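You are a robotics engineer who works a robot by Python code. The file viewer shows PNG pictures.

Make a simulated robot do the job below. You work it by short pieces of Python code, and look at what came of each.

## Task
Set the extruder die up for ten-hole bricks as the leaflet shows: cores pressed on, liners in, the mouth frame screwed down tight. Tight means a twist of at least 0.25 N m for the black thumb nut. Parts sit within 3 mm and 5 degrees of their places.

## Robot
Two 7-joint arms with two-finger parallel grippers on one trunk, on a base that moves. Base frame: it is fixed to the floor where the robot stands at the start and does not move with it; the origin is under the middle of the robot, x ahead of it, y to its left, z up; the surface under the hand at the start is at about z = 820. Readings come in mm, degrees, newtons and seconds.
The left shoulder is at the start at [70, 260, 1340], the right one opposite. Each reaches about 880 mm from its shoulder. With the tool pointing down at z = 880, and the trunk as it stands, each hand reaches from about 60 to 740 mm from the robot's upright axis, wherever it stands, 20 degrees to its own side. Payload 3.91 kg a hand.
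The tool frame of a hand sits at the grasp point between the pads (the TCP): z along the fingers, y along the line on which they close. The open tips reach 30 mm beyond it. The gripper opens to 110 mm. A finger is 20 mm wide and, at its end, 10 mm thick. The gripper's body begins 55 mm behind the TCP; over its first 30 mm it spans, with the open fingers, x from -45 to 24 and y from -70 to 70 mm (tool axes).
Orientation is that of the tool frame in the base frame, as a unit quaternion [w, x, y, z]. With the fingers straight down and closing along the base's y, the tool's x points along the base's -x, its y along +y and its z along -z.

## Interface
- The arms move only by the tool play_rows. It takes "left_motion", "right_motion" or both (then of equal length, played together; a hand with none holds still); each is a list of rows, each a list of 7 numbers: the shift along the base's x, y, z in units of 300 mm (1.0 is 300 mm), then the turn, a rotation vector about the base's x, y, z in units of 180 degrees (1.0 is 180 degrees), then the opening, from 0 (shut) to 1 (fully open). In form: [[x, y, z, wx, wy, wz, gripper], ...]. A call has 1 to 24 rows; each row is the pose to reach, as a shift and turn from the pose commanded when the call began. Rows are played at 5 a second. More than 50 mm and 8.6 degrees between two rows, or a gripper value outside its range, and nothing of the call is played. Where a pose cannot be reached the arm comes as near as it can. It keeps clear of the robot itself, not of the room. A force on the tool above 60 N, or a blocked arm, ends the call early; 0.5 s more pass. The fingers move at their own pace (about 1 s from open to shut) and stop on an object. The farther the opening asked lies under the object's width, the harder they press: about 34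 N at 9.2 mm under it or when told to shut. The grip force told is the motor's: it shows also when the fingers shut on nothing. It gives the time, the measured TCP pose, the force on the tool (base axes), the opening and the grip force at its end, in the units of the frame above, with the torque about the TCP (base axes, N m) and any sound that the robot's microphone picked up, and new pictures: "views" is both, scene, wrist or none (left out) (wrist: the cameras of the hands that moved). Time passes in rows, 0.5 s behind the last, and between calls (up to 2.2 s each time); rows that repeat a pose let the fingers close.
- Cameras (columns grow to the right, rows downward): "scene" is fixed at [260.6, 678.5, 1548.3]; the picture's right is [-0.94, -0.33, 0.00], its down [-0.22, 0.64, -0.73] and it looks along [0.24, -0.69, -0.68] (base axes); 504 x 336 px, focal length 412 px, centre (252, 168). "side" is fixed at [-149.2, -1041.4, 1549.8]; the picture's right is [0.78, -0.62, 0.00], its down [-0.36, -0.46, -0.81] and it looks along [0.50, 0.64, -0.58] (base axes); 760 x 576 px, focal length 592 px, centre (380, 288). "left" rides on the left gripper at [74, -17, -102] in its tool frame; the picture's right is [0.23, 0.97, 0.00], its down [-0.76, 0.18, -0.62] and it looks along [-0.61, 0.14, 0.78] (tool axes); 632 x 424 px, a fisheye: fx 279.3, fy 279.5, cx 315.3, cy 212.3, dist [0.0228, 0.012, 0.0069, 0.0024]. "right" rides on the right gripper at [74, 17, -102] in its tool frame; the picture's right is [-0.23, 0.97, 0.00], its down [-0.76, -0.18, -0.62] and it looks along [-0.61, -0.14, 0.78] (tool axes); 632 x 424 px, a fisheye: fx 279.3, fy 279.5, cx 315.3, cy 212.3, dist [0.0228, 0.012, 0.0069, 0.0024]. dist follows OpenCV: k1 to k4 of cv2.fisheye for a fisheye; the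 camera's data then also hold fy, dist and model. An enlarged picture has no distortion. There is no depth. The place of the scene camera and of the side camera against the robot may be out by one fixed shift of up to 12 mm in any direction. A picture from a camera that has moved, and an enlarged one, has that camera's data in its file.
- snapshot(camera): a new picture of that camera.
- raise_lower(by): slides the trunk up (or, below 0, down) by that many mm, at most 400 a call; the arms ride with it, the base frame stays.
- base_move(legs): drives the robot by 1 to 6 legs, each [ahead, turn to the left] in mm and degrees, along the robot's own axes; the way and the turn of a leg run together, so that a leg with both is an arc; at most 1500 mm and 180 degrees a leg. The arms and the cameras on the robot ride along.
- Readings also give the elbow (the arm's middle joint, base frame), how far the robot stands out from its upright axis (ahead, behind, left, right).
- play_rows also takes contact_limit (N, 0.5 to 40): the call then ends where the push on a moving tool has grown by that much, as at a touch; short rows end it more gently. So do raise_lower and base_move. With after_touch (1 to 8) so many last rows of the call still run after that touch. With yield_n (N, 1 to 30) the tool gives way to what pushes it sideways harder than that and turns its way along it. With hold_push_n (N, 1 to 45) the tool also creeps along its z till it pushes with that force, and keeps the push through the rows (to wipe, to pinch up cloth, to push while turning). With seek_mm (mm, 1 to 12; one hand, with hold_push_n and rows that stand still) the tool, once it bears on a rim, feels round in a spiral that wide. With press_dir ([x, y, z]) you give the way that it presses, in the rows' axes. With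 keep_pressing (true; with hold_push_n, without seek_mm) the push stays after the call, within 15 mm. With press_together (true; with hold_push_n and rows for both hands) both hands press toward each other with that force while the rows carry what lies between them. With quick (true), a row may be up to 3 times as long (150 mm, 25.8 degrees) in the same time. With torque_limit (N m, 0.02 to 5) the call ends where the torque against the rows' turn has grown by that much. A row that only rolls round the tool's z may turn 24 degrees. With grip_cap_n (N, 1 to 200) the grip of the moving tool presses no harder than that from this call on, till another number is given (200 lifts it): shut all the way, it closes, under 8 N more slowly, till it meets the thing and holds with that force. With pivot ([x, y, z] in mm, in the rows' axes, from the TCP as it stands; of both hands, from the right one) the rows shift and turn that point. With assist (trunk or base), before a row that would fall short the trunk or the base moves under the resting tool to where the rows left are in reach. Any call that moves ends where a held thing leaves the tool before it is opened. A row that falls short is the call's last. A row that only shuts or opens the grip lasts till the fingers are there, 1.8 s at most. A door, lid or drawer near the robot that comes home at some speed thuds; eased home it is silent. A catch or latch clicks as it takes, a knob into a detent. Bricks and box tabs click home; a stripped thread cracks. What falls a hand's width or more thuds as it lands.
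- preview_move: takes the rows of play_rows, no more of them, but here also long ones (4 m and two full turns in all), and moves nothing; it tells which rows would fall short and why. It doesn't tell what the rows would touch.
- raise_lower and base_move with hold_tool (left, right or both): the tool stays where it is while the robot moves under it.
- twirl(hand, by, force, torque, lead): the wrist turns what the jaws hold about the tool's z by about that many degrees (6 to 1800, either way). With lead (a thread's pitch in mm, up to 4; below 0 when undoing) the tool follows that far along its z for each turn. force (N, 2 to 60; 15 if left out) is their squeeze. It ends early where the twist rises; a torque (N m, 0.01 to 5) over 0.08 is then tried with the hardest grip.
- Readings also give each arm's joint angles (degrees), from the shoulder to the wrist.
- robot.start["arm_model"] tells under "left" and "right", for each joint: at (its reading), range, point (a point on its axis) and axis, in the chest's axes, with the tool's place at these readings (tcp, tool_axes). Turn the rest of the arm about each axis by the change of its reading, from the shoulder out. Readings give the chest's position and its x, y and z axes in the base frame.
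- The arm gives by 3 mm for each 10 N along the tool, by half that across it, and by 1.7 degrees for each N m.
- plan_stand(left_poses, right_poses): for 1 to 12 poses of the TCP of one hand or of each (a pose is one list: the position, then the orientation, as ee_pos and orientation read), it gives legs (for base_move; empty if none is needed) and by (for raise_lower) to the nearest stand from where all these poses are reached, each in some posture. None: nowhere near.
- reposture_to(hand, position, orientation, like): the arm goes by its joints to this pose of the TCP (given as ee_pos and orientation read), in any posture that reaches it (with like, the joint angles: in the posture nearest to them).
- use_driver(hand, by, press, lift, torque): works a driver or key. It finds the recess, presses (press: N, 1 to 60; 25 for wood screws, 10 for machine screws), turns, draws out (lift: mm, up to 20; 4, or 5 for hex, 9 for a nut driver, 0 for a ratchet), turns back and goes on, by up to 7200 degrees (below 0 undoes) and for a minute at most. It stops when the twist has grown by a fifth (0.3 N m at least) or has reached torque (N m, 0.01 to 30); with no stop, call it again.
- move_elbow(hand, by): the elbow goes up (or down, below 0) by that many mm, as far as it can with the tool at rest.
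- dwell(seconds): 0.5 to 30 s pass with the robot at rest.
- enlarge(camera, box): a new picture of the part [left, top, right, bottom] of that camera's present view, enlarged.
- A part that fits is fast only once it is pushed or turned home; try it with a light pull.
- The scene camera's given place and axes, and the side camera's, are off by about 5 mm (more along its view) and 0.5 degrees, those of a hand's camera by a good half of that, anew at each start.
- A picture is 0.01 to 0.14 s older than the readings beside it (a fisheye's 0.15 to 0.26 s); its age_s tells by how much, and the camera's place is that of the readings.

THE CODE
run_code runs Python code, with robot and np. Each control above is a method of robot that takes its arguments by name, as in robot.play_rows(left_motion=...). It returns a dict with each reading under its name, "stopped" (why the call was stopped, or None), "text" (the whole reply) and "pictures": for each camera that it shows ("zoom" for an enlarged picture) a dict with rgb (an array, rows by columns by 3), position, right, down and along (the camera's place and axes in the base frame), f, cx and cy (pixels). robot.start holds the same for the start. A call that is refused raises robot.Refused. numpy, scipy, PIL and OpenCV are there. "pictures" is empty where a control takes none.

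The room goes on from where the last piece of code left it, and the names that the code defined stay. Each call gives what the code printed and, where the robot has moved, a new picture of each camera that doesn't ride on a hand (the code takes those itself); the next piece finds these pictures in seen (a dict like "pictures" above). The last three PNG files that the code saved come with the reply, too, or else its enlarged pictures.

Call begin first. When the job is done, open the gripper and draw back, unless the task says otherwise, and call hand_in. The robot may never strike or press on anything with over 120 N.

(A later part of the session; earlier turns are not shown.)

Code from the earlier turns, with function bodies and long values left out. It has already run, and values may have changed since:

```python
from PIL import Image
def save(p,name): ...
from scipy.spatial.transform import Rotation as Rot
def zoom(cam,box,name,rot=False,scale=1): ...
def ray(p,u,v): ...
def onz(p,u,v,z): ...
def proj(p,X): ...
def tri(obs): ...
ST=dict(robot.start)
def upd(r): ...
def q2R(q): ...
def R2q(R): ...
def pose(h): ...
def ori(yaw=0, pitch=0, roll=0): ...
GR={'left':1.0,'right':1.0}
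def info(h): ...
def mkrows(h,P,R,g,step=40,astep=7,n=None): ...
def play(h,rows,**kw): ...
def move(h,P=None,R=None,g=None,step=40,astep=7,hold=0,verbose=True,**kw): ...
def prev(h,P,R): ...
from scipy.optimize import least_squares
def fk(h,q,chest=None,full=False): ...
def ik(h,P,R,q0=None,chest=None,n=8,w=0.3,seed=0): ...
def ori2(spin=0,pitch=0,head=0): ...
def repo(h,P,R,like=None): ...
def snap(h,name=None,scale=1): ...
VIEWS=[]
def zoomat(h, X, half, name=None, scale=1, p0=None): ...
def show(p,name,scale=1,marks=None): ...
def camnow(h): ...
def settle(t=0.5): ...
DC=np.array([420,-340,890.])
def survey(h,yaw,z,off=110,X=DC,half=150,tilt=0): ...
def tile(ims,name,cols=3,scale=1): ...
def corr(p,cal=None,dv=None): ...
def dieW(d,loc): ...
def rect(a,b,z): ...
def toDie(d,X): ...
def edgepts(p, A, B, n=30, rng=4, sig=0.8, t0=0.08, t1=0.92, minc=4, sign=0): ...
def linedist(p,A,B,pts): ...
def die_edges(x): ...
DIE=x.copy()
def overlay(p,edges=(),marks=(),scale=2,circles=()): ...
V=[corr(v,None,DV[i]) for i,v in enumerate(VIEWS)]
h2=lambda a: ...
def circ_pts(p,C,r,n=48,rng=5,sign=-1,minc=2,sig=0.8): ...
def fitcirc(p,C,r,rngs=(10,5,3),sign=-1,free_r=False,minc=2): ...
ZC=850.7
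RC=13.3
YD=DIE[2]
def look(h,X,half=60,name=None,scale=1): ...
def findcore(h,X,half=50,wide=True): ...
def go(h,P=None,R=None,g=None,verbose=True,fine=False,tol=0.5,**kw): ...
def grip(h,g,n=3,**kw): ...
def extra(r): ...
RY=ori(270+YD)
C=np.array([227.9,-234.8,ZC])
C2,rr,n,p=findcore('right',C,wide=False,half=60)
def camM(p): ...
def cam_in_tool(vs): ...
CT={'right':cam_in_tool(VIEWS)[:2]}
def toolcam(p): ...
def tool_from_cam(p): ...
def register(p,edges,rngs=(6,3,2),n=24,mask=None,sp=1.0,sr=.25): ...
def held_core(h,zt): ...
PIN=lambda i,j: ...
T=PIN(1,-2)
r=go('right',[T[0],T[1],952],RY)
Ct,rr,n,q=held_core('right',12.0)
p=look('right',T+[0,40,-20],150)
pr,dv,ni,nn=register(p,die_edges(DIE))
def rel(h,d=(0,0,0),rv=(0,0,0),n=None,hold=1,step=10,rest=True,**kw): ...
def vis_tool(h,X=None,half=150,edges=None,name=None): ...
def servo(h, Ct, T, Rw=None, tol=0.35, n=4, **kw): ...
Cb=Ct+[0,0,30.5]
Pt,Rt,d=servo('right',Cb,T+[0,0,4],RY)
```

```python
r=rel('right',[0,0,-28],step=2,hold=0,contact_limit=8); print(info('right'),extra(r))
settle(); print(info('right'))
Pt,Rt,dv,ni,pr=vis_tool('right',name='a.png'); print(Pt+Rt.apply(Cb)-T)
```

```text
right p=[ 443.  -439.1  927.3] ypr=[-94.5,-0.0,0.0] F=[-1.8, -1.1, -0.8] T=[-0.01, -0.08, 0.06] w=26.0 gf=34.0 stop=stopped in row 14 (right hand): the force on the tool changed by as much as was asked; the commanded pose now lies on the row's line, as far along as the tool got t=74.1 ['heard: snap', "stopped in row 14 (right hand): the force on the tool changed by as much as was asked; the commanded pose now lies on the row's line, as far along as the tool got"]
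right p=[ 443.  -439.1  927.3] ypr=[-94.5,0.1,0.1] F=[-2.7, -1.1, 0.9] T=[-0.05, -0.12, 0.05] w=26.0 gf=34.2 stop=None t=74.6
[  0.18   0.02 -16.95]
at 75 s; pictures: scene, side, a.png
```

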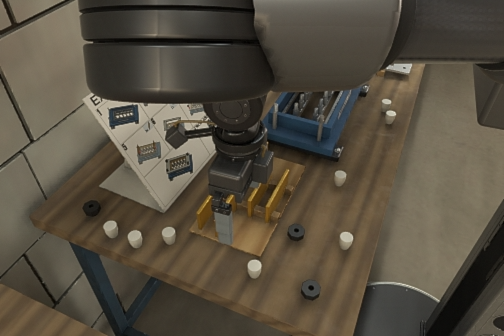

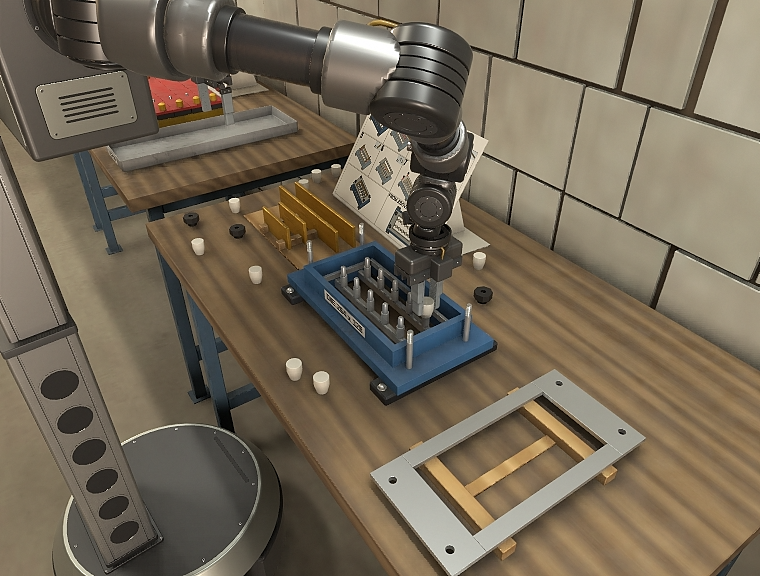

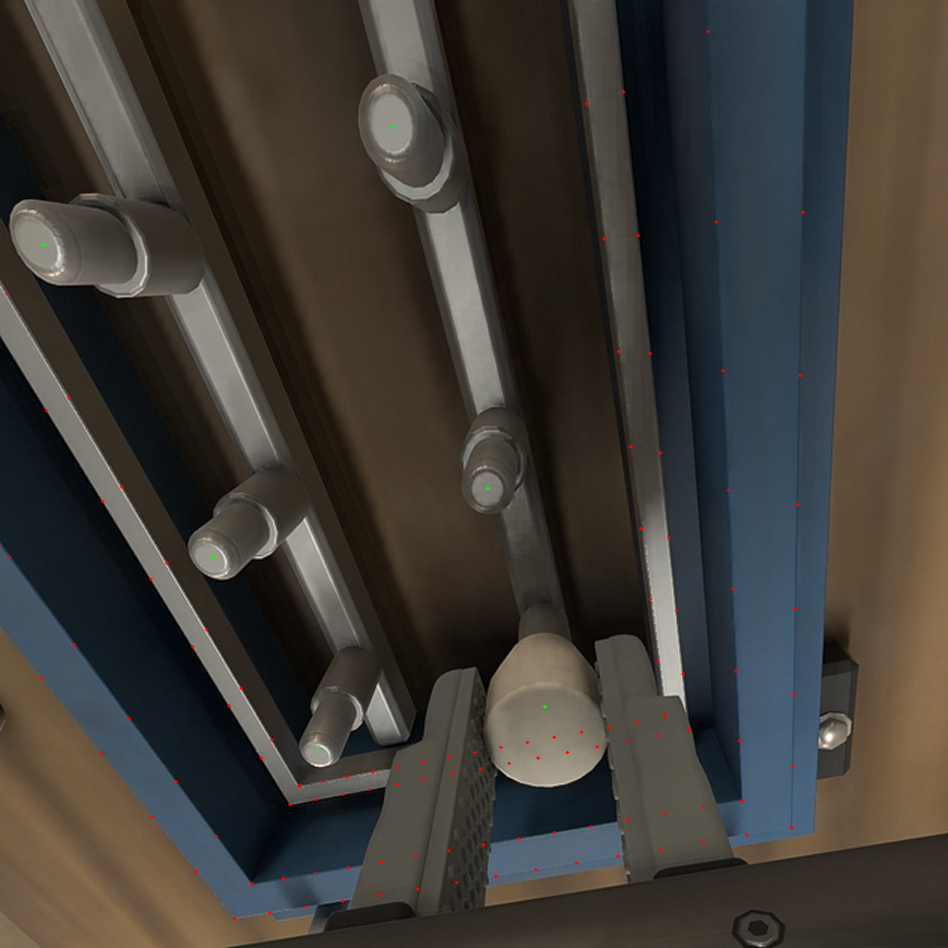

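```python
r=rel('right',[0,0,-10],step=1.5,hold=0,contact_limit=20); print(info('right'),extra(r))
settle(); print(info('right'))
Pt,Rt,dv,ni,pr=vis_tool('right'); print(Pt+Rt.apply(Cb)-T)
Ct2,rr,n,q=held_core('right',12.0); print(Ct2,rr,n); show(q,'a.png')
```

```text
right p=[ 443.  -439.1  927.3] ypr=[-94.5,0.1,0.1] F=[-1.7, -1.6, 2.0] T=[-0.05, -0.02, 0.07] w=26.0 gf=34.4 stop=stopped in row 7 (right hand): the force on the tool changed by as much as was asked; the commanded pose now lies on the row's line, as far along as the tool got t=76.5 ["stopped in row 7 (right hand): the force on the tool changed by as much as was asked; the commanded pose now lies on the row's line, as far along as the tool got"]
right p=[ 443.  -439.1  927.3] ypr=[-94.5,0.1,-0.1] F=[-3.2, 0.2, 3.6] T=[-0.09, -0.04, 0.06] w=26.0 gf=34.0 stop=None t=77.0
[  0.11  -0.04 -17.  ]
[-0.25 -0.13 12.  ] 12.942959100805489 35
at 77 s; pictures: scene, side, a.png
```

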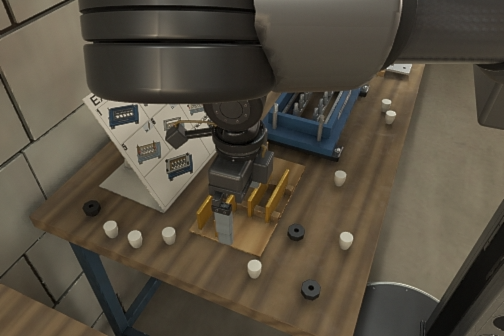

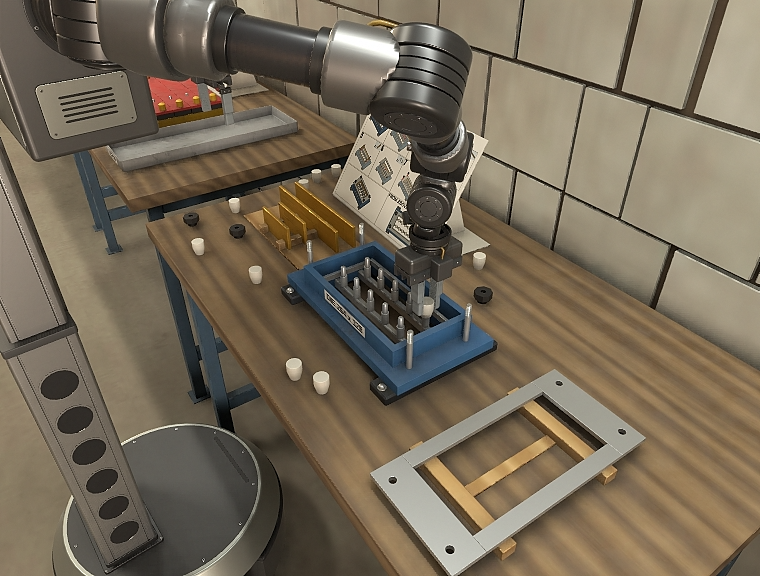

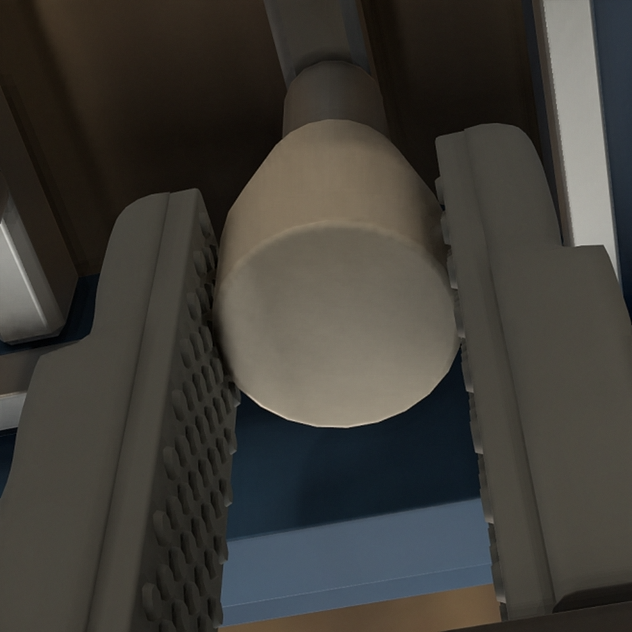

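```python
r=rel('right',[0,0,4],step=.5,hold=1,contact_limit=5); print(info('right'),extra(r))
Pt,Rt,dv,ni,pr=vis_tool('right'); print(Pt+Rt.apply(Cb)-T)
r=rel('right',[0,0,-9],step=1.5,hold=0,contact_limit=15); print(info('right'),extra(r))
r=grip('right',0.36); print(info('right'),extra(r))
r=rel('right',[0,0,60],step=15)
zoom('side',[385,265,465,345],'a.png')
p=look('right',T,80,'b.png'); pr,dv,ni,nn=register(look('right',T,150),die_edges(DIE)); print(fitcirc(corr(p,np.zeros(6),dv),[T[0],T[1],914.5],RC,free_r=True),T)
```

```text
right p=[ 443.  -439.1  927.3] ypr=[-94.3,0.1,0.1] F=[-0.4, -2.5, -2.4] T=[-0.07, -0.04, 0.04] w=26.0 gf=34.0 stop=stopped in row 8 (right hand): the force on the tool changed by as much as was asked; the commanded pose now lies on the row's line, as far along as the tool got t=79.1 ["stopped in row 8 (right hand): the force on the tool changed by as much as was asked; the commanded pose now lies on the row's line, as far along as the tool got"]
[  0.17   0.04 -16.97]
right p=[ 443.  -439.1  927.3] ypr=[-94.5,0.1,0.1] F=[-0.4, -0.8, 1.3] T=[-0.07, -0.02, 0.06] w=26.0 gf=34.5 stop=stopped in row 6 (right hand): the force on the tool changed by as much as was asked; the commanded pose now lies on the row's line, as far along as the tool got t=80.9 ["stopped in row 6 (right hand): the force on the tool changed by as much as was asked; the commanded pose now lies on the row's line, as far along as the tool got"]
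right p=[ 442.9 -440.1  925.5] ypr=[-94.5,0.1,0.1] F=[-0.1, 0.1, -0.2] T=[-0.01, 0.0, 0.02] w=39.6 gf=0.0 stop=None t=81.8 []
(array([ 443.51, -440.11,  914.5 ]), np.float64(13.27661773752272), np.int64(43)) [ 443.41 -440.22  901.  ]
at 84 s; pictures: scene, side, a.png, b.png
```

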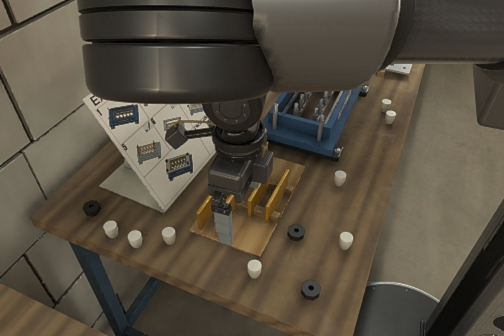

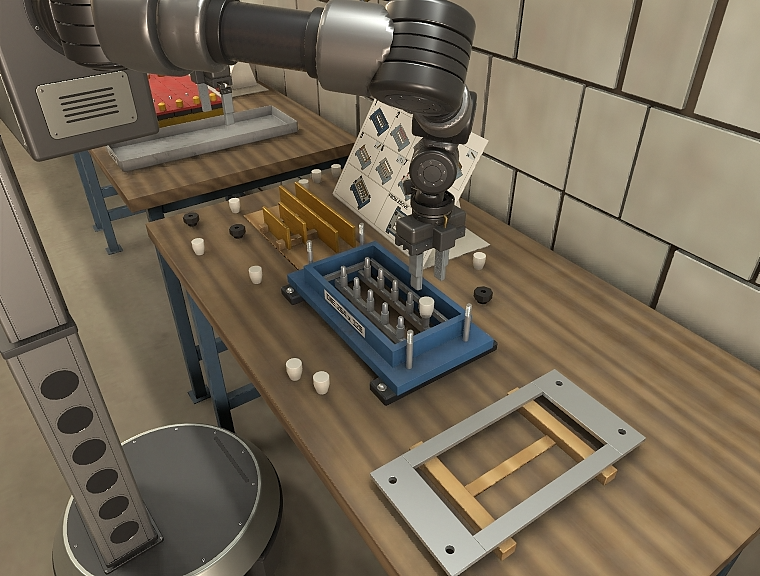

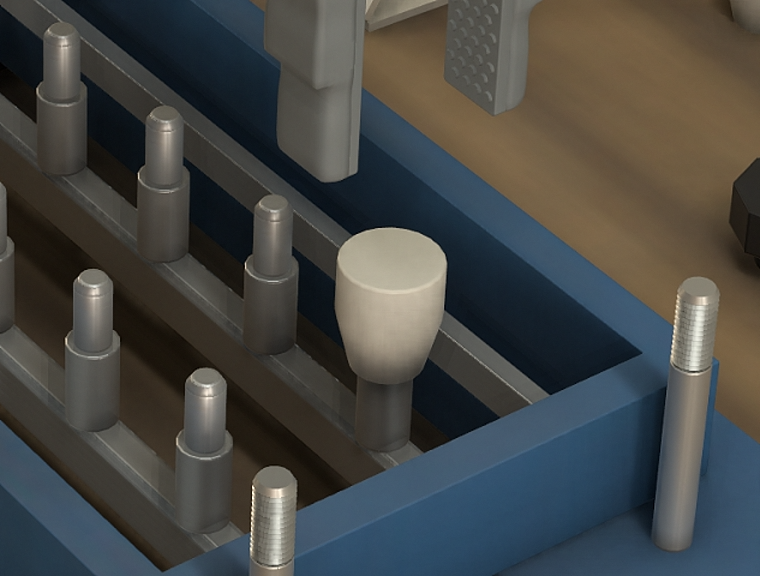

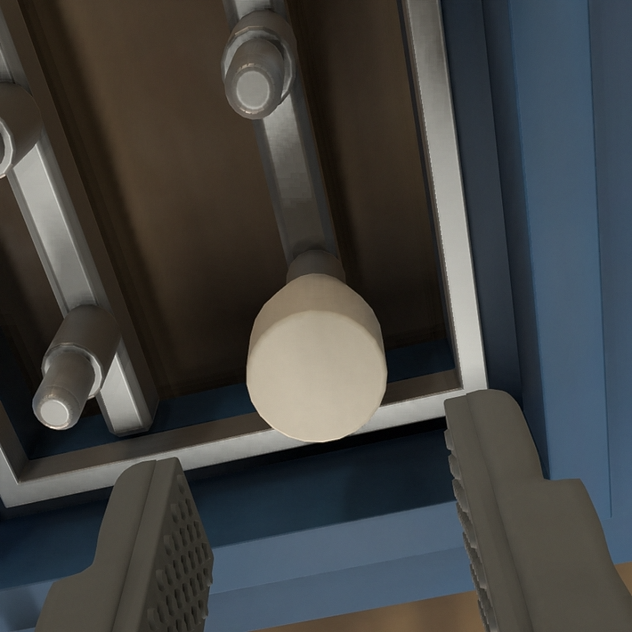

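```python
def heard(r): return [l for l in r['text'].split('\n') if l.startswith('heard')]
def short(h):
    p,R=pose(h); return f"p={p} F={ST[h+'_contact_force']} w={ST[h+'_width']} gf={ST[h+'_finger_force']} t={ST['time_s']}"
def pick_core(h,xy,R,zh=925):
    go(h,[xy[0],xy[1],zh],R,g=0.45,verbose=False)
    C,rr,n,p=findcore(h,xy); Pt,Rt=tool_from_cam(p); print(' core',C,round(rr,2),n)
    assert n>35 and abs(rr-13.3)<.5
    rel(h,np.r_[C[:2],888]-Pt,np.degrees((R*Rt.inv()).as_rotvec()),step=15)
    for z in (863,863,863):
        C,rr,n,p=findcore(h,C,half=60,wide=False); Pt,Rt=tool_from_cam(p); d=np.r_[C[:2],z]-Pt; print('  d',d,n)
        assert n>28
        if np.linalg.norm(d[:2])<1.2 and abs(d[2])<1.5: break
        assert np.linalg.norm(d[:2])<6
        rel(h,d,step=10)
    else:
        C,rr,n,p=findcore(h,C,half=60,wide=False); Pt,Rt=tool_from_cam(p)
    zt=Pt[2]-ZC
    r=grip(h,0.0); print(' gripped',short(h)); assert 23<ST[h+'_width']<29
    rel(h,[0,0,60],step=20)
    return zt
def place_core(h,i,j,zt,R):
    T=PIN(i,j)
    go(h,[T[0],T[1],1000],R,verbose=False); go(h,[T[0],T[1],955],R,verbose=False)
    Ct,rr,n,q=held_core(h,zt); print(' held',Ct,round(rr,2),n); assert n>22 and np.linalg.norm(Ct[:2])<3
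    Cb=Ct+[0,0,30.5]
    Pt,Rt,d=servo(h,Cb,T+[0,0,4],R,tol=.6)
    r=rel(h,[0,0,-28],step=2,hold=0,contact_limit=8); print(' down',short(h),heard(r)); settle()
    Pt,Rt,dv,ni,pr=vis_tool(h); e=Pt+Rt.apply(Cb)-T; print(' depth',e)
    assert e[2]<-10,'not on pin'
    r=rel(h,[0,0,-10],step=1.5,hold=0,contact_limit=20); print(' press',short(h),heard(r)); settle()
    Pt,Rt,dv,ni,pr=vis_tool(h); e=Pt+Rt.apply(Cb)-T; print(' depth',e)
    assert e[2]<-15.5,'not home'
    grip(h,0.35); rel(h,[0,0,75],step=20)
    p=look(h,T,150); pr,dv,ni,nn=register(p,die_edges(DIE)); C,rr,n=fitcirc(pr,[T[0],T[1],914.5],RC,(4,3,2),free_r=True); print(' seated',C-T,round(rr,2),n)
    show(pr,'a.png')
go('right',[290,-400,1000],RY,verbose=False)
zt=pick_core('right',[207.3,-367.6],RY)
go('right',[285,-380,1000],RY,verbose=False)
place_core('right',1,-1,zt,RY)
```

```text
core [ 207.48 -369.1   850.7 ] 13.22 47
  d [ -0.81  -2.67 -27.6 ] 46
  d [-1.52 -1.11  0.32] 47
  d [ 0.4   0.23 -0.82] 46
 gripped p=[ 205.7 -368.5  863.6] F=[0.5, -0.3, 1.5] w=25.4 gf=33.7 t=92.8
 held [-0.5  -0.14 13.12] 13.08 36
  servo [ 0.34 -3.85 -6.35] [ 0.14 -0.21 -0.4 ] dv [-0.68 -0.15 -0.06 -0.02  0.11 -0.08] 128 read-vis [-0.77 -0.87 -0.87]
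  servo [-0.5   0.84  1.35] [0.03 0.22 0.06] dv [-0.19 -0.3  -0.19 -0.07  0.09 -0.03] 121 read-vis [-1.18 -0.19  0.52]
  servo [-0.63  0.95 -0.62] [-0.02  0.25  0.1 ] dv [-0.68  0.   -0.4  -0.01 -0.04  0.02] 121 read-vis [-0.89 -0.34 -0.24]
  servo [ 0.59  0.45 -0.39] [-0.07  0.35  0.13] dv [-0.54 -0.73  0.34  0.02  0.09  0.11] 116 read-vis [0.01 0.29 0.89]
  servo [ 0.52 -0.74  0.14] [ 0.08 -0.23  0.14] dv [ 0.3  -0.3  -1.57 -0.01  0.03 -0.02] 124 read-vis [-0.1  -1.01  1.12]
 down p=[ 446.7 -393.1  927.4] F=[0.3, -1.6, -0.8] w=25.4 gf=33.8 t=107.3 ['heard: snap']
 depth [ -0.09  -0.21 -17.  ]
 press p=[ 446.8 -393.2  927.3] F=[-3.1, -0.5, 1.7] w=25.4 gf=33.8 t=109.9 []
 depth [ -0.06  -0.24 -17.07]
 seated [-0.01  0.2  13.5 ] 13.25 46
at 114 s; pictures: scene, side, a.png
```

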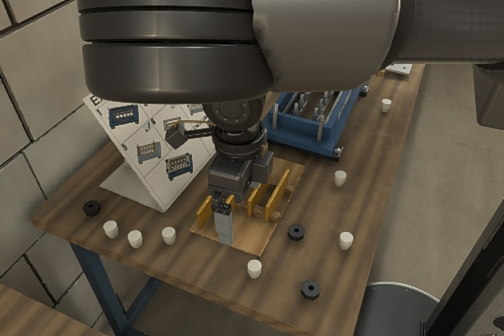

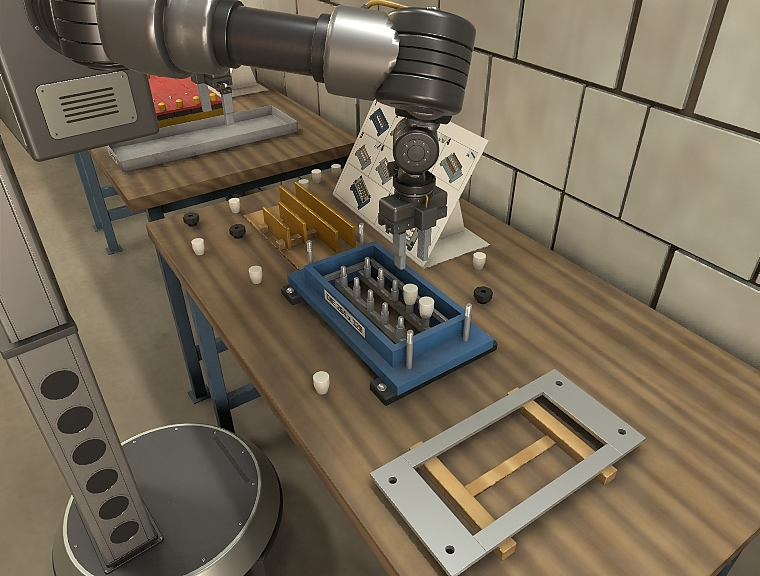

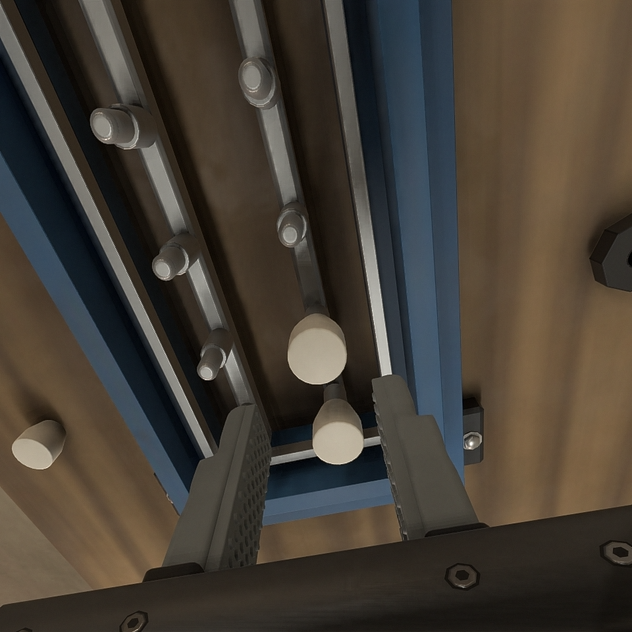

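```python
_servo=servo
def servo(h,Ct,T,Rw=None,tol=0.35,n=4,**kw): return _servo(h,Ct,T,Rw,tol=max(tol,.8) if tol>=.6 else tol,n=n,**kw)
go('right',[290,-420,1000],RY,verbose=False)
zt=pick_core('right',[225.3,-423.7],RY)
go('right',[285,-420,1000],RY,verbose=False)
place_core('right',1,0,zt,RY)
```

```text
core [ 224.71 -424.43  850.7 ] 13.26 47
  d [  0.15   0.58 -22.1 ] 47
  d [-1.27 -1.09  0.16] 44
  d [-0.75 -0.13 -0.47] 44
 gripped p=[ 224.8 -423.8  862.4] F=[-0.2, -0.1, 0.9] w=25.6 gf=34.1 t=123.1
 held [-1.37 -0.27 12.77] 12.95 37
  servo [ 0.22  0.68 -6.88] [0.28 0.14 0.14] dv [ 0.36 -0.52  0.52 -0.07  0.18  0.11] 130 read-vis [-2.78 -0.04  0.16]
  servo [ 0.87 -1.79  0.52] [ 0.31 -0.04 -0.37] dv [-0.66  0.09 -0.29 -0.06  0.   -0.09] 123 read-vis [-1.25 -0.23 -1.24]
  servo [-0.15 -0.56  0.65] [-0.35  0.16  0.16] dv [-0.77  0.61 -0.51 -0.17  0.01 -0.16] 128 read-vis [-1.64 -0.4   0.87]
 down p=[ 450.3 -343.3  928.1] F=[-2.3, -0.8, -0.3] w=25.6 gf=34.0 t=136.2 ['heard: snap']
 depth [  0.01  -0.09 -17.05]
 press p=[ 450.3 -343.2  928. ] F=[-1.0, -1.6, 2.3] w=25.6 gf=33.9 t=138.6 []
 depth [  0.01  -0.96 -17.16]
 seated [ 0.01  0.03 13.5 ] 13.25 46
at 142 s; pictures: scene, side, a.png
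```

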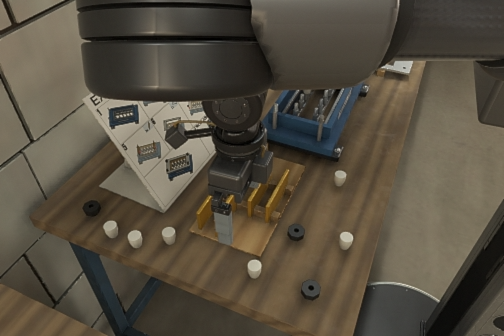

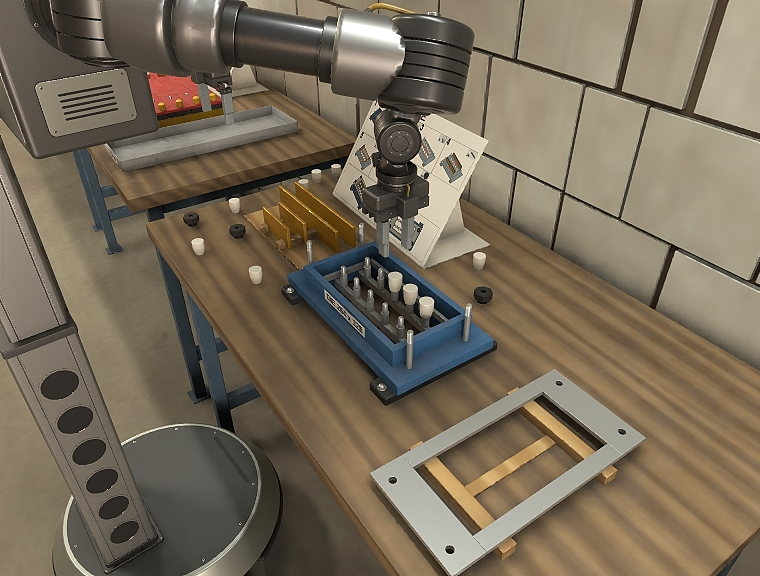

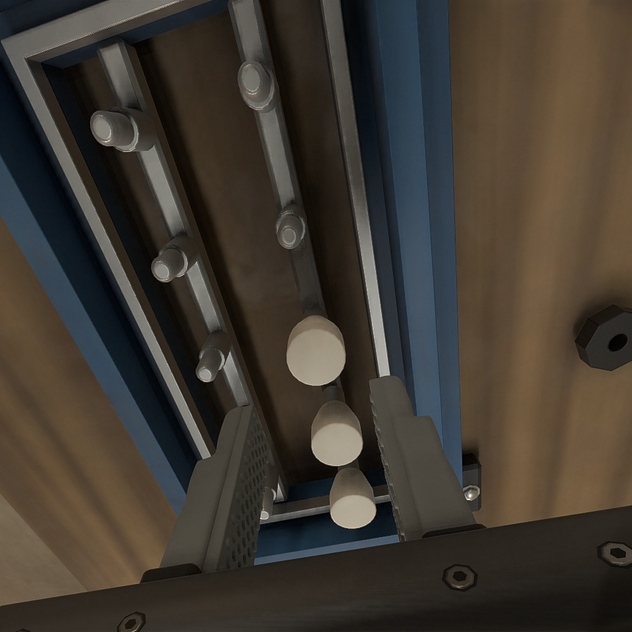

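```python
print(onz(V[2],248,568,ZC))
print(prev('right',[300,-72,1000],RY))
go('right',[310,-72,1000],RY); print(ST['right_joint angles'])
zt=pick_core('right',[297,-71],RY)
go('right',[310,-72,1000],RY,verbose=False)
place_core('right',1,1,zt,RY)
```

```text
[304.2  -80.45 850.7 ]
every row is in reach
right p=[ 311.   -70.1 1001.4] ypr=[-94.8,-0.2,0.1] F=[0.0, 0.3, 0.4] T=[-0.02, -0.03, 0.0] w=38.7 gf=0.0 stop=None t=144.8
[83.2, 2.0, -117.3, 124.8, -70.5, -21.3, -54.5]
 core [297.91 -70.08 850.7 ] 13.42 47
  d [  0.26   0.26 -23.81] 47
  d [-2.04 -1.13  1.86] 47
  d [-0.38 -0.6  -0.2 ] 46
 gripped p=[296.9 -69.3 863.3] F=[-0.7, -0.3, 1.2] w=25.9 gf=33.6 t=151.7
 held [-1.45 -0.15 12.5 ] 12.98 36
  servo [ -0.13  -1.75 -10.08] [-0.11  0.1   0.07] dv [ 0.13 -0.33  0.24 -0.01 -0.03  0.05] 177 read-vis [-1.29 -0.31 -0.49]
  servo [-1.23  0.47 -1.08] [-0.07  0.02  0.03] dv [ 0.64  0.36 -0.52 -0.06  0.05  0.04] 152 read-vis [-0.65 -1.41 -0.29]
  servo [ 1.5  -0.57  1.06] [-0.12 -0.02  0.06] dv [-0.63 -0.1   0.52 -0.04 -0.05 -0.08] 164 read-vis [-0.86 -0.72 -0.34]
  servo [0.05 0.16 0.25] [-0.12  0.17  0.1 ] dv [ 0.98 -0.27  0.29  0.02  0.08  0.1 ] 171 read-vis [-0.66  1.1  -0.65]
 down p=[ 453.  -296.1  926.8] F=[0.7, 0.0, 0.1] w=25.9 gf=33.8 t=165.3 ['heard: snap']
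 depth [  0.13  -0.48 -17.14]
 press p=[ 453.  -296.1  926.8] F=[1.7, 0.1, 2.9] w=25.9 gf=33.6 t=167.9 []
 depth [  0.16  -0.47 -17.13]
 seated [ 0.1  -0.16 13.5 ] 13.24 45
at 171 s; pictures: scene, side, a.png
```

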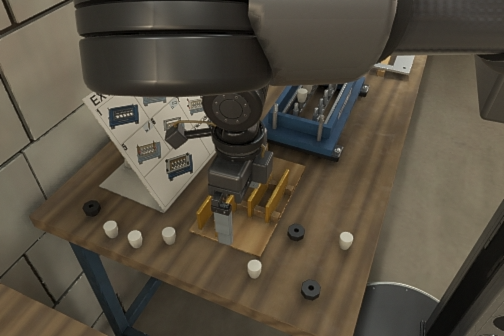

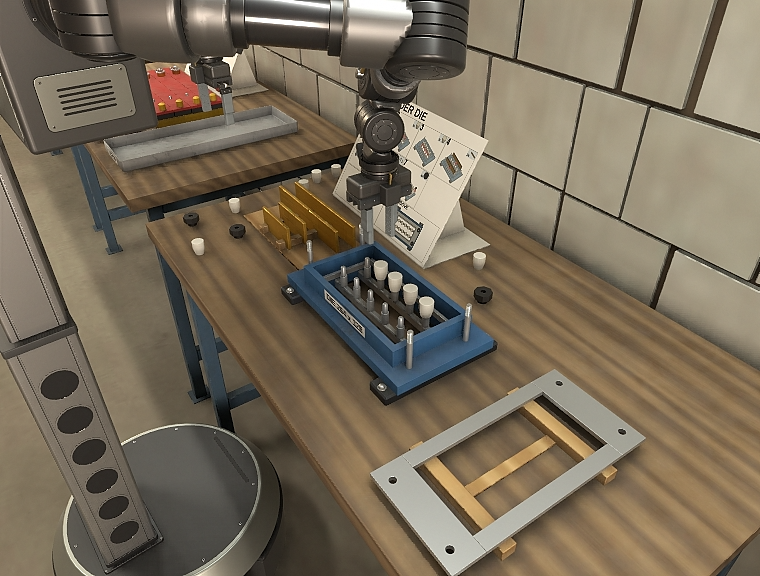

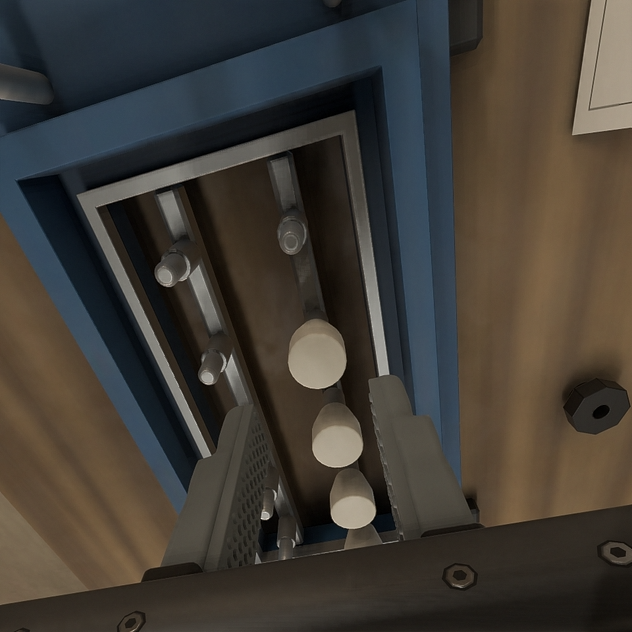

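```python
RZ=ori(90+YD)
go('right',[480,-380,1120],ori(180),verbose=False)
go('right',[560,-400,1120],RZ); print(ST['right_joint angles'])
pa=corr(camnow('right')); za=look('right',[680,-290,920],130,'a.png',1.5)
def tiltR(yaw,tilt):  # lean about the closing axis; tilt>0 moves the wrist toward the camera side
    return ori(yaw)*Rot.from_euler('y',-tilt,degrees=True)
Rt_=tiltR(90+YD,20); print(Rt_.apply([0,0,-190]))
for cz in [1400,1340,1280,1220]:
    for z in (863,960):
        s=ik('right',np.array([689,-327,z]),Rt_,q0=ST['right_joint angles'],chest=(np.array([0,0,cz]),np.eye(3)),n=3)
        print(cz,z,[(a[0].round(),round(a[1])) for a in s][:1])
```

```text
right p=[ 559.9 -400.6 1118.8] ypr=[84.9,-0.1,0.1] F=[-0.1, 0.4, -0.2] T=[0.02, -0.04, 0.0] w=38.0 gf=0.1 stop=None t=178.6
[100.2, 44.6, -115.3, 85.6, -72.5, 8.7, 45.8]
[ -5.22 -64.77 178.54]
1400 863 []
1400 960 [(array([  76.,   15., -141.,   20.,  -29.,   57.,   49.]), 6)]
1340 863 []
1340 960 [(array([  83.,   18., -128.,   27.,  -50.,   49.,   32.]), 19)]
1280 863 [(array([  79.,   16., -135.,   23.,  -39.,   54.,   40.]), 12)]
1280 960 [(array([  90.,   21., -123.,   34.,  -60.,   45.,   29.]), 24)]
1220 863 [(array([  86.,   19., -125.,   29.,  -55.,   47.,   30.]), 22)]
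1220 960 [(array([  97.,   23., -124.,   40.,  -62.,   46.,   31.]), 22)]
at 179 s; pictures: scene, side, a.png
```

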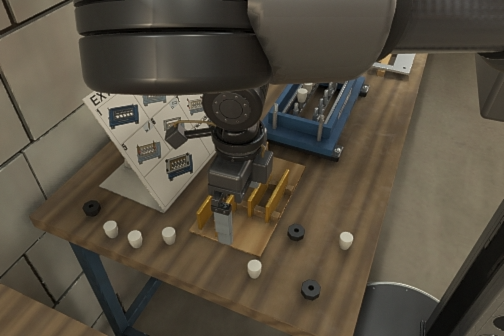

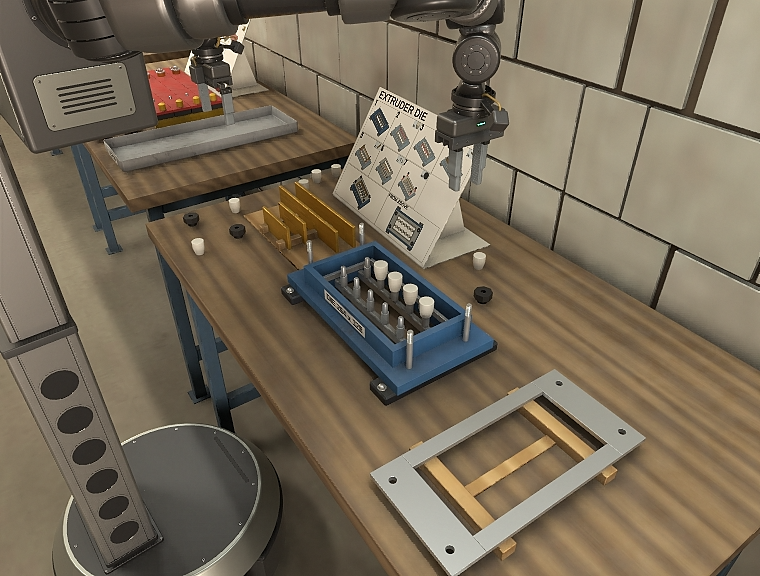

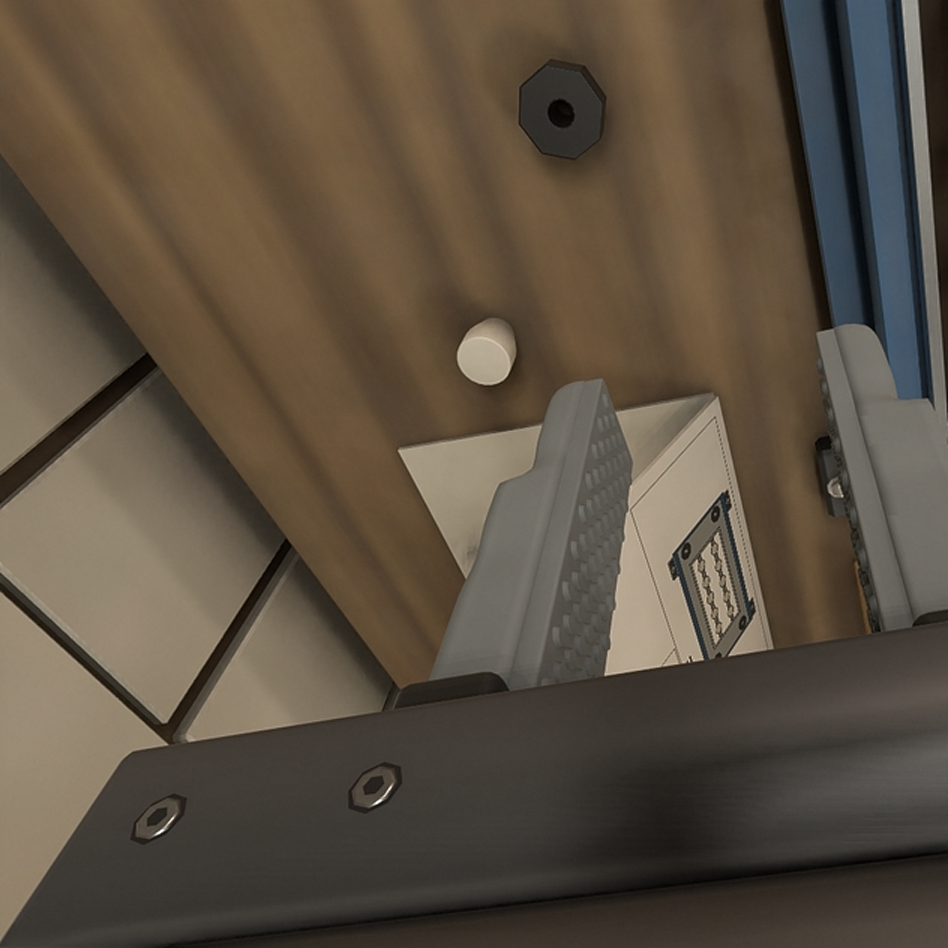

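```python
s15=lambda a:((a[0]+.5)/1.5-.5,(a[1]+.5)/1.5-.5)
print(fitcirc(za,onz(za,*s15((484,361)),ZC),RC,(4,3,2),free_r=True), onz(za,*s15((398,449)),823), onz(za,*s15((718,397)),823), onz(za,*s15((561,113)),843))
go('left',[400,330,1190],ori(180)); print(ST['left_joint angles'])
go('right',[480,-400,1120],RZ)
r=upd(robot.base_move(legs=[[0,25]],hold_tool='right')); print(r['text'])
settle()
p=look('right',DC,150); pr,dv,ni,nn=register(p,die_edges(DIE),rngs=(12,6,3,2),sp=3,sr=.5); print(dv,ni,nn)
Image.fromarray(overlay(pr,die_edges(DIE),scale=1.5)).save('a.png')
```

```text
(array([ 703.43, -329.67,  850.7 ]), np.float64(13.45561982405934), np.int64(45)) [ 790.82 -283.82  823.  ] [ 602.15 -257.38  823.  ] [ 619.77 -419.85  843.  ]
left p=[ 399.2  331.5 1187.4] ypr=[-179.9,0.1,0.1] F=[-0.9, 0.7, -0.6] T=[0.01, 0.02, 0.04] w=110.0 gf=0.0 stop=None t=180.7
[120.1, 50.6, -123.2, 132.9, -70.8, 7.6, -11.8]
right p=[ 480.6 -402.3 1121.2] ypr=[85.4,-0.0,0.2] F=[0.5, -0.2, -0.3] T=[0.0, 0.0, -0.03] w=38.0 gf=0.0 stop=None t=182.4
time_s: 185.6
left_ee_pos: [286.5, 431.2, 1187.2]
left_orientation: [0.0, 0.989, 0.146, -0.001]
left_contact_force: [0.7, 0.4, -0.6]
left_wrist_torque: [0.03, -0.04, -0.01]
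left_width: 110.0
left_finger_force: 0.1
left_joint angles: [119.0, 50.7, -122.7, 132.8, -70.9, 6.9, -11.7]
left_elbow: [138.3, 600.5, 1524.7]
right_ee_pos: [479.1, -405.2, 1120.2]
right_orientation: [0.0, -0.679, 0.734, 0.004]
right_contact_force: [0.5, -0.2, 0.0]
right_wrist_torque: [0.02, 0.01, -0.02]
right_width: 38.0
right_finger_force: 0.1
right_joint angles: [106.5, 84.1, -114.5, 119.0, -82.0, -2.1, 55.4]
right_elbow: [310.6, -569.1, 1422.7]
trunk travel left (down, up): [-924.0, 16.0]
robot x, y, heading: [0.5, 0.0, 17.0]
stands out: [499.0, 284.0, 614.0, 705.0]
chest position: [0.4, -0.9, 1414.0]
chest axes: [[0.9579, 0.287, -0.0001], [-0.287, 0.9579, 0.0004], [0.0002, -0.0004, 1.0]]
cut short: leg 1
[-0.25  1.86  1.62  0.03  0.01  0.01] 335 337
at 186 s; pictures: scene, side, a.png
```

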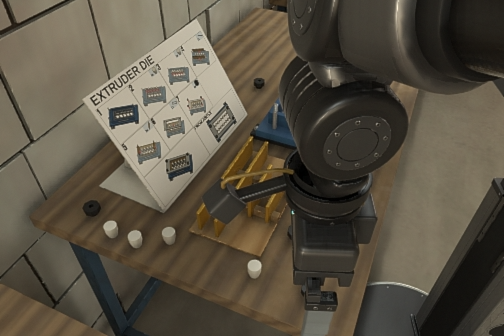

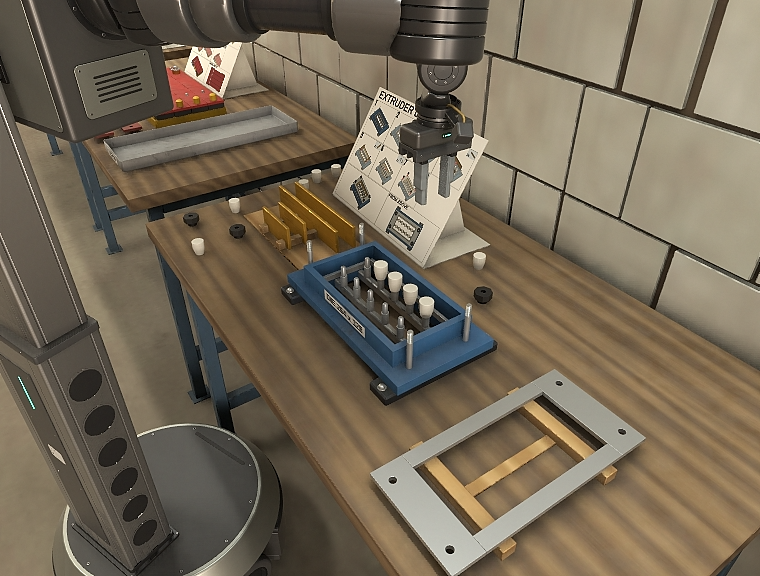

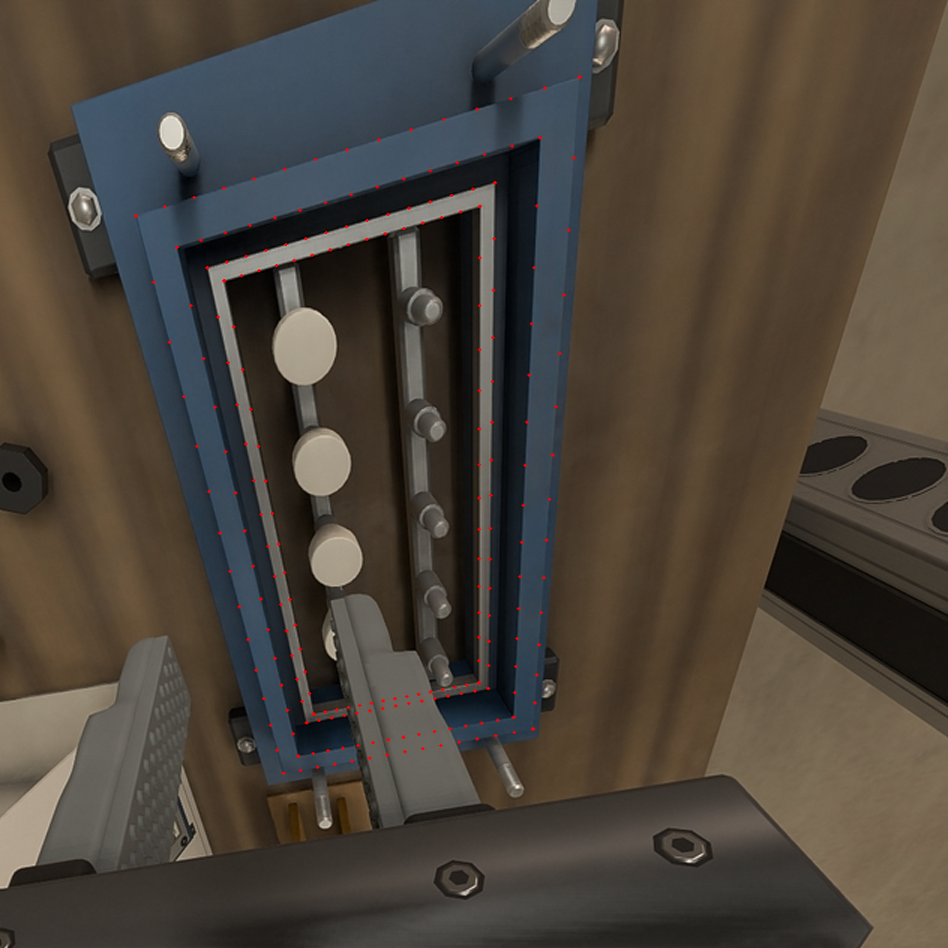

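```python
r=upd(robot.raise_lower(by=-100)); settle(); print(info('right'))
RT=tiltR(82,20)
def tcp_for(Cw,R,zt=12.5):  # TCP so that the core's waist lies at tool (0,0,zt+13)
    return np.array([Cw[0],Cw[1],ZC-13])-R.apply([0,0,zt+13])
Cf=np.array([703.4,-329.7,ZC]); G=tcp_for(Cf,RT); print(G)
H1=G+RT.apply([0,0,-130])+[-60,0,0]; H2=G+RT.apply([0,0,-60])
print(H1,prev('right',H1,RT)); print(prev('right',G,RT))
go('right',H1,RT,g=0.45); print(ST['right_joint angles'],ST['right_elbow'])
go('right',H2,RT,step=15); print(ST['right_joint angles'],ST['right_elbow'])
C,rr,n,p=findcore('right',Cf); print(C,rr,n); snap('right','a.png',1.5); zoom('side',[400,100,560,300],'b.png',scale=1.3)
```

```text
right p=[ 476.9 -404.9 1020.2] ypr=[85.5,0.2,0.3] F=[0.2, 0.3, -0.4] T=[0.03, 0.02, 0.0] w=38.0 gf=0.1 stop=None t=188.4
[ 702.19 -338.34  861.66]
[ 636.   -382.37  983.82] every row is in reach
every row is in reach
right p=[ 637.5 -382.5  984.1] ypr=[82.0,19.9,-0.1] F=[0.1, 0.5, 0.5] T=[0.02, -0.04, 0.0] w=48.8 gf=0.0 stop=None t=190.8
[94.1, 68.6, -114.0, 77.9, -58.4, 21.8, 37.5] [396.0, -511.9, 1311.1]
right p=[ 699.8 -357.8  918.4] ypr=[82.0,19.9,-0.1] F=[0.0, 0.4, 0.2] T=[0.02, 0.03, 0.01] w=48.8 gf=0.0 stop=None t=193.2
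[82.6, 53.2, -115.7, 53.8, -49.5, 31.2, 34.6] [460.6, -432.0, 1271.0]
[ 703.92 -329.01  850.7 ] 13.301144210510683 48
at 193 s; pictures: scene, side, a.png, b.png
```

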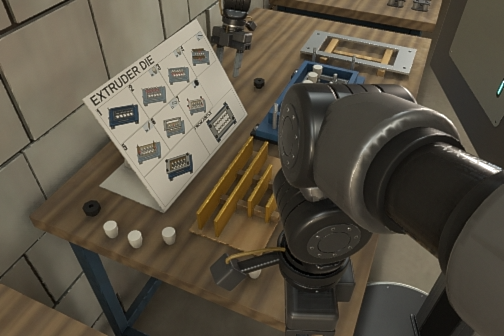

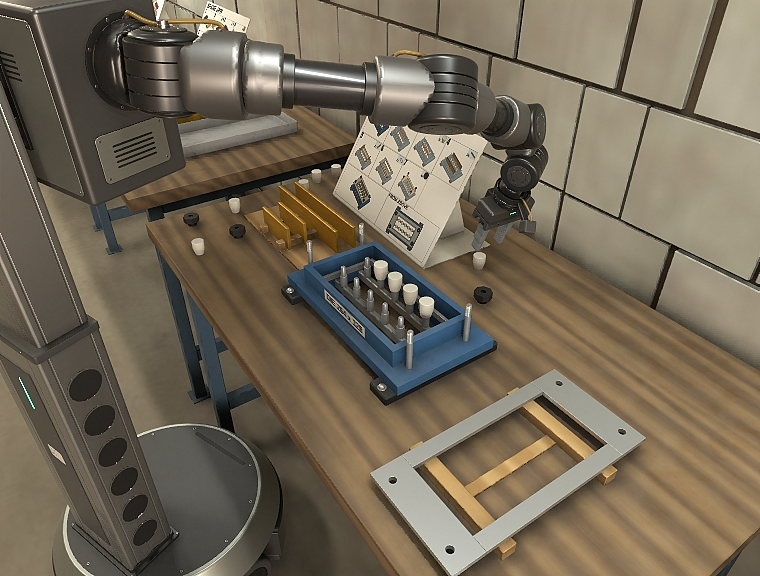

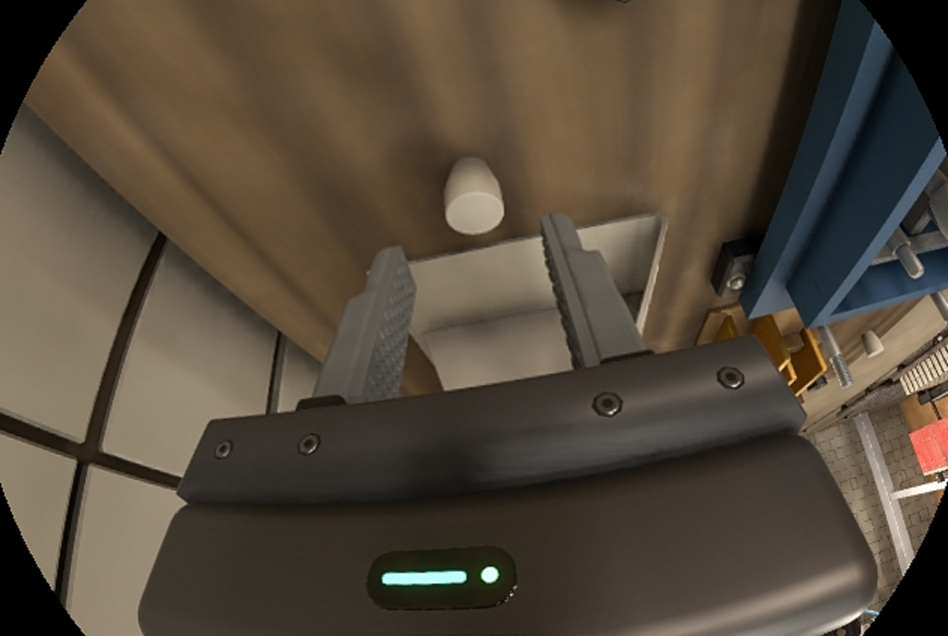

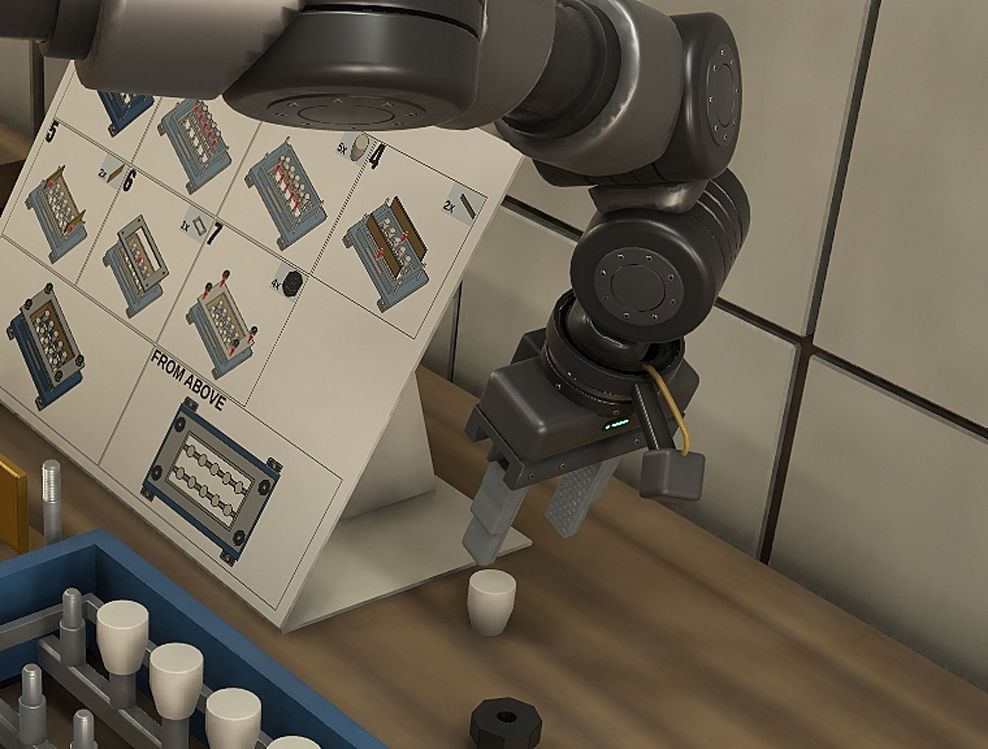

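```python
def grasp_tilted(h,C,R):
    for k in range(4):
        C,rr,n,p=findcore(h,C,half=60,wide=False); Pt,Rt=tool_from_cam(p); d=tcp_for(C,R)-Pt; print('  d',d,n,round(rr,2))
        assert n>25
        if np.linalg.norm(d)<1.5 or k==3: break
        if np.linalg.norm(d)>40: d=d+R.apply([0,0,-28])
        r=rel(h,d,step=6,contact_limit=6); assert not r['stopped'],r['stopped']
    # virtual frame: z along the core's axis
    Ct=Rt.inv().apply(C-Pt); ax=Rt.inv().apply([0,0,-1.])
    r=grip(h,0.0); print(' gripped',short(h)); assert 23<ST[h+'_width']<29
    Ct[1]=0
    return Ct,ax
Ct,ax=grasp_tilted('right',C,RT); print(Ct,ax)
rel('right',[0,-8,40],step=15)
go('right',H1+[0,0,20],RT)
snap('right','a.png',1.5)
```

```text
d [  3.08  17.56 -56.04] 48 13.31
  d [  2.41  10.65 -26.06] 47 13.37
  d [-0.01 -0.82 -0.84] 45 13.41
 gripped p=[ 702.9 -339.7  862.5] F=[0.3, -0.9, -0.2] w=25.8 gf=34.3 t=199.1
[-3.42  0.   13.79] [0.34 0.   0.94]
right p=[ 635.8 -383.4 1003.9] ypr=[82.0,19.9,-0.1] F=[0.2, 0.2, -1.1] T=[0.0, -0.01, 0.0] w=25.8 gf=34.2 stop=None t=202.8
at 203 s; pictures: scene, side, a.png
```

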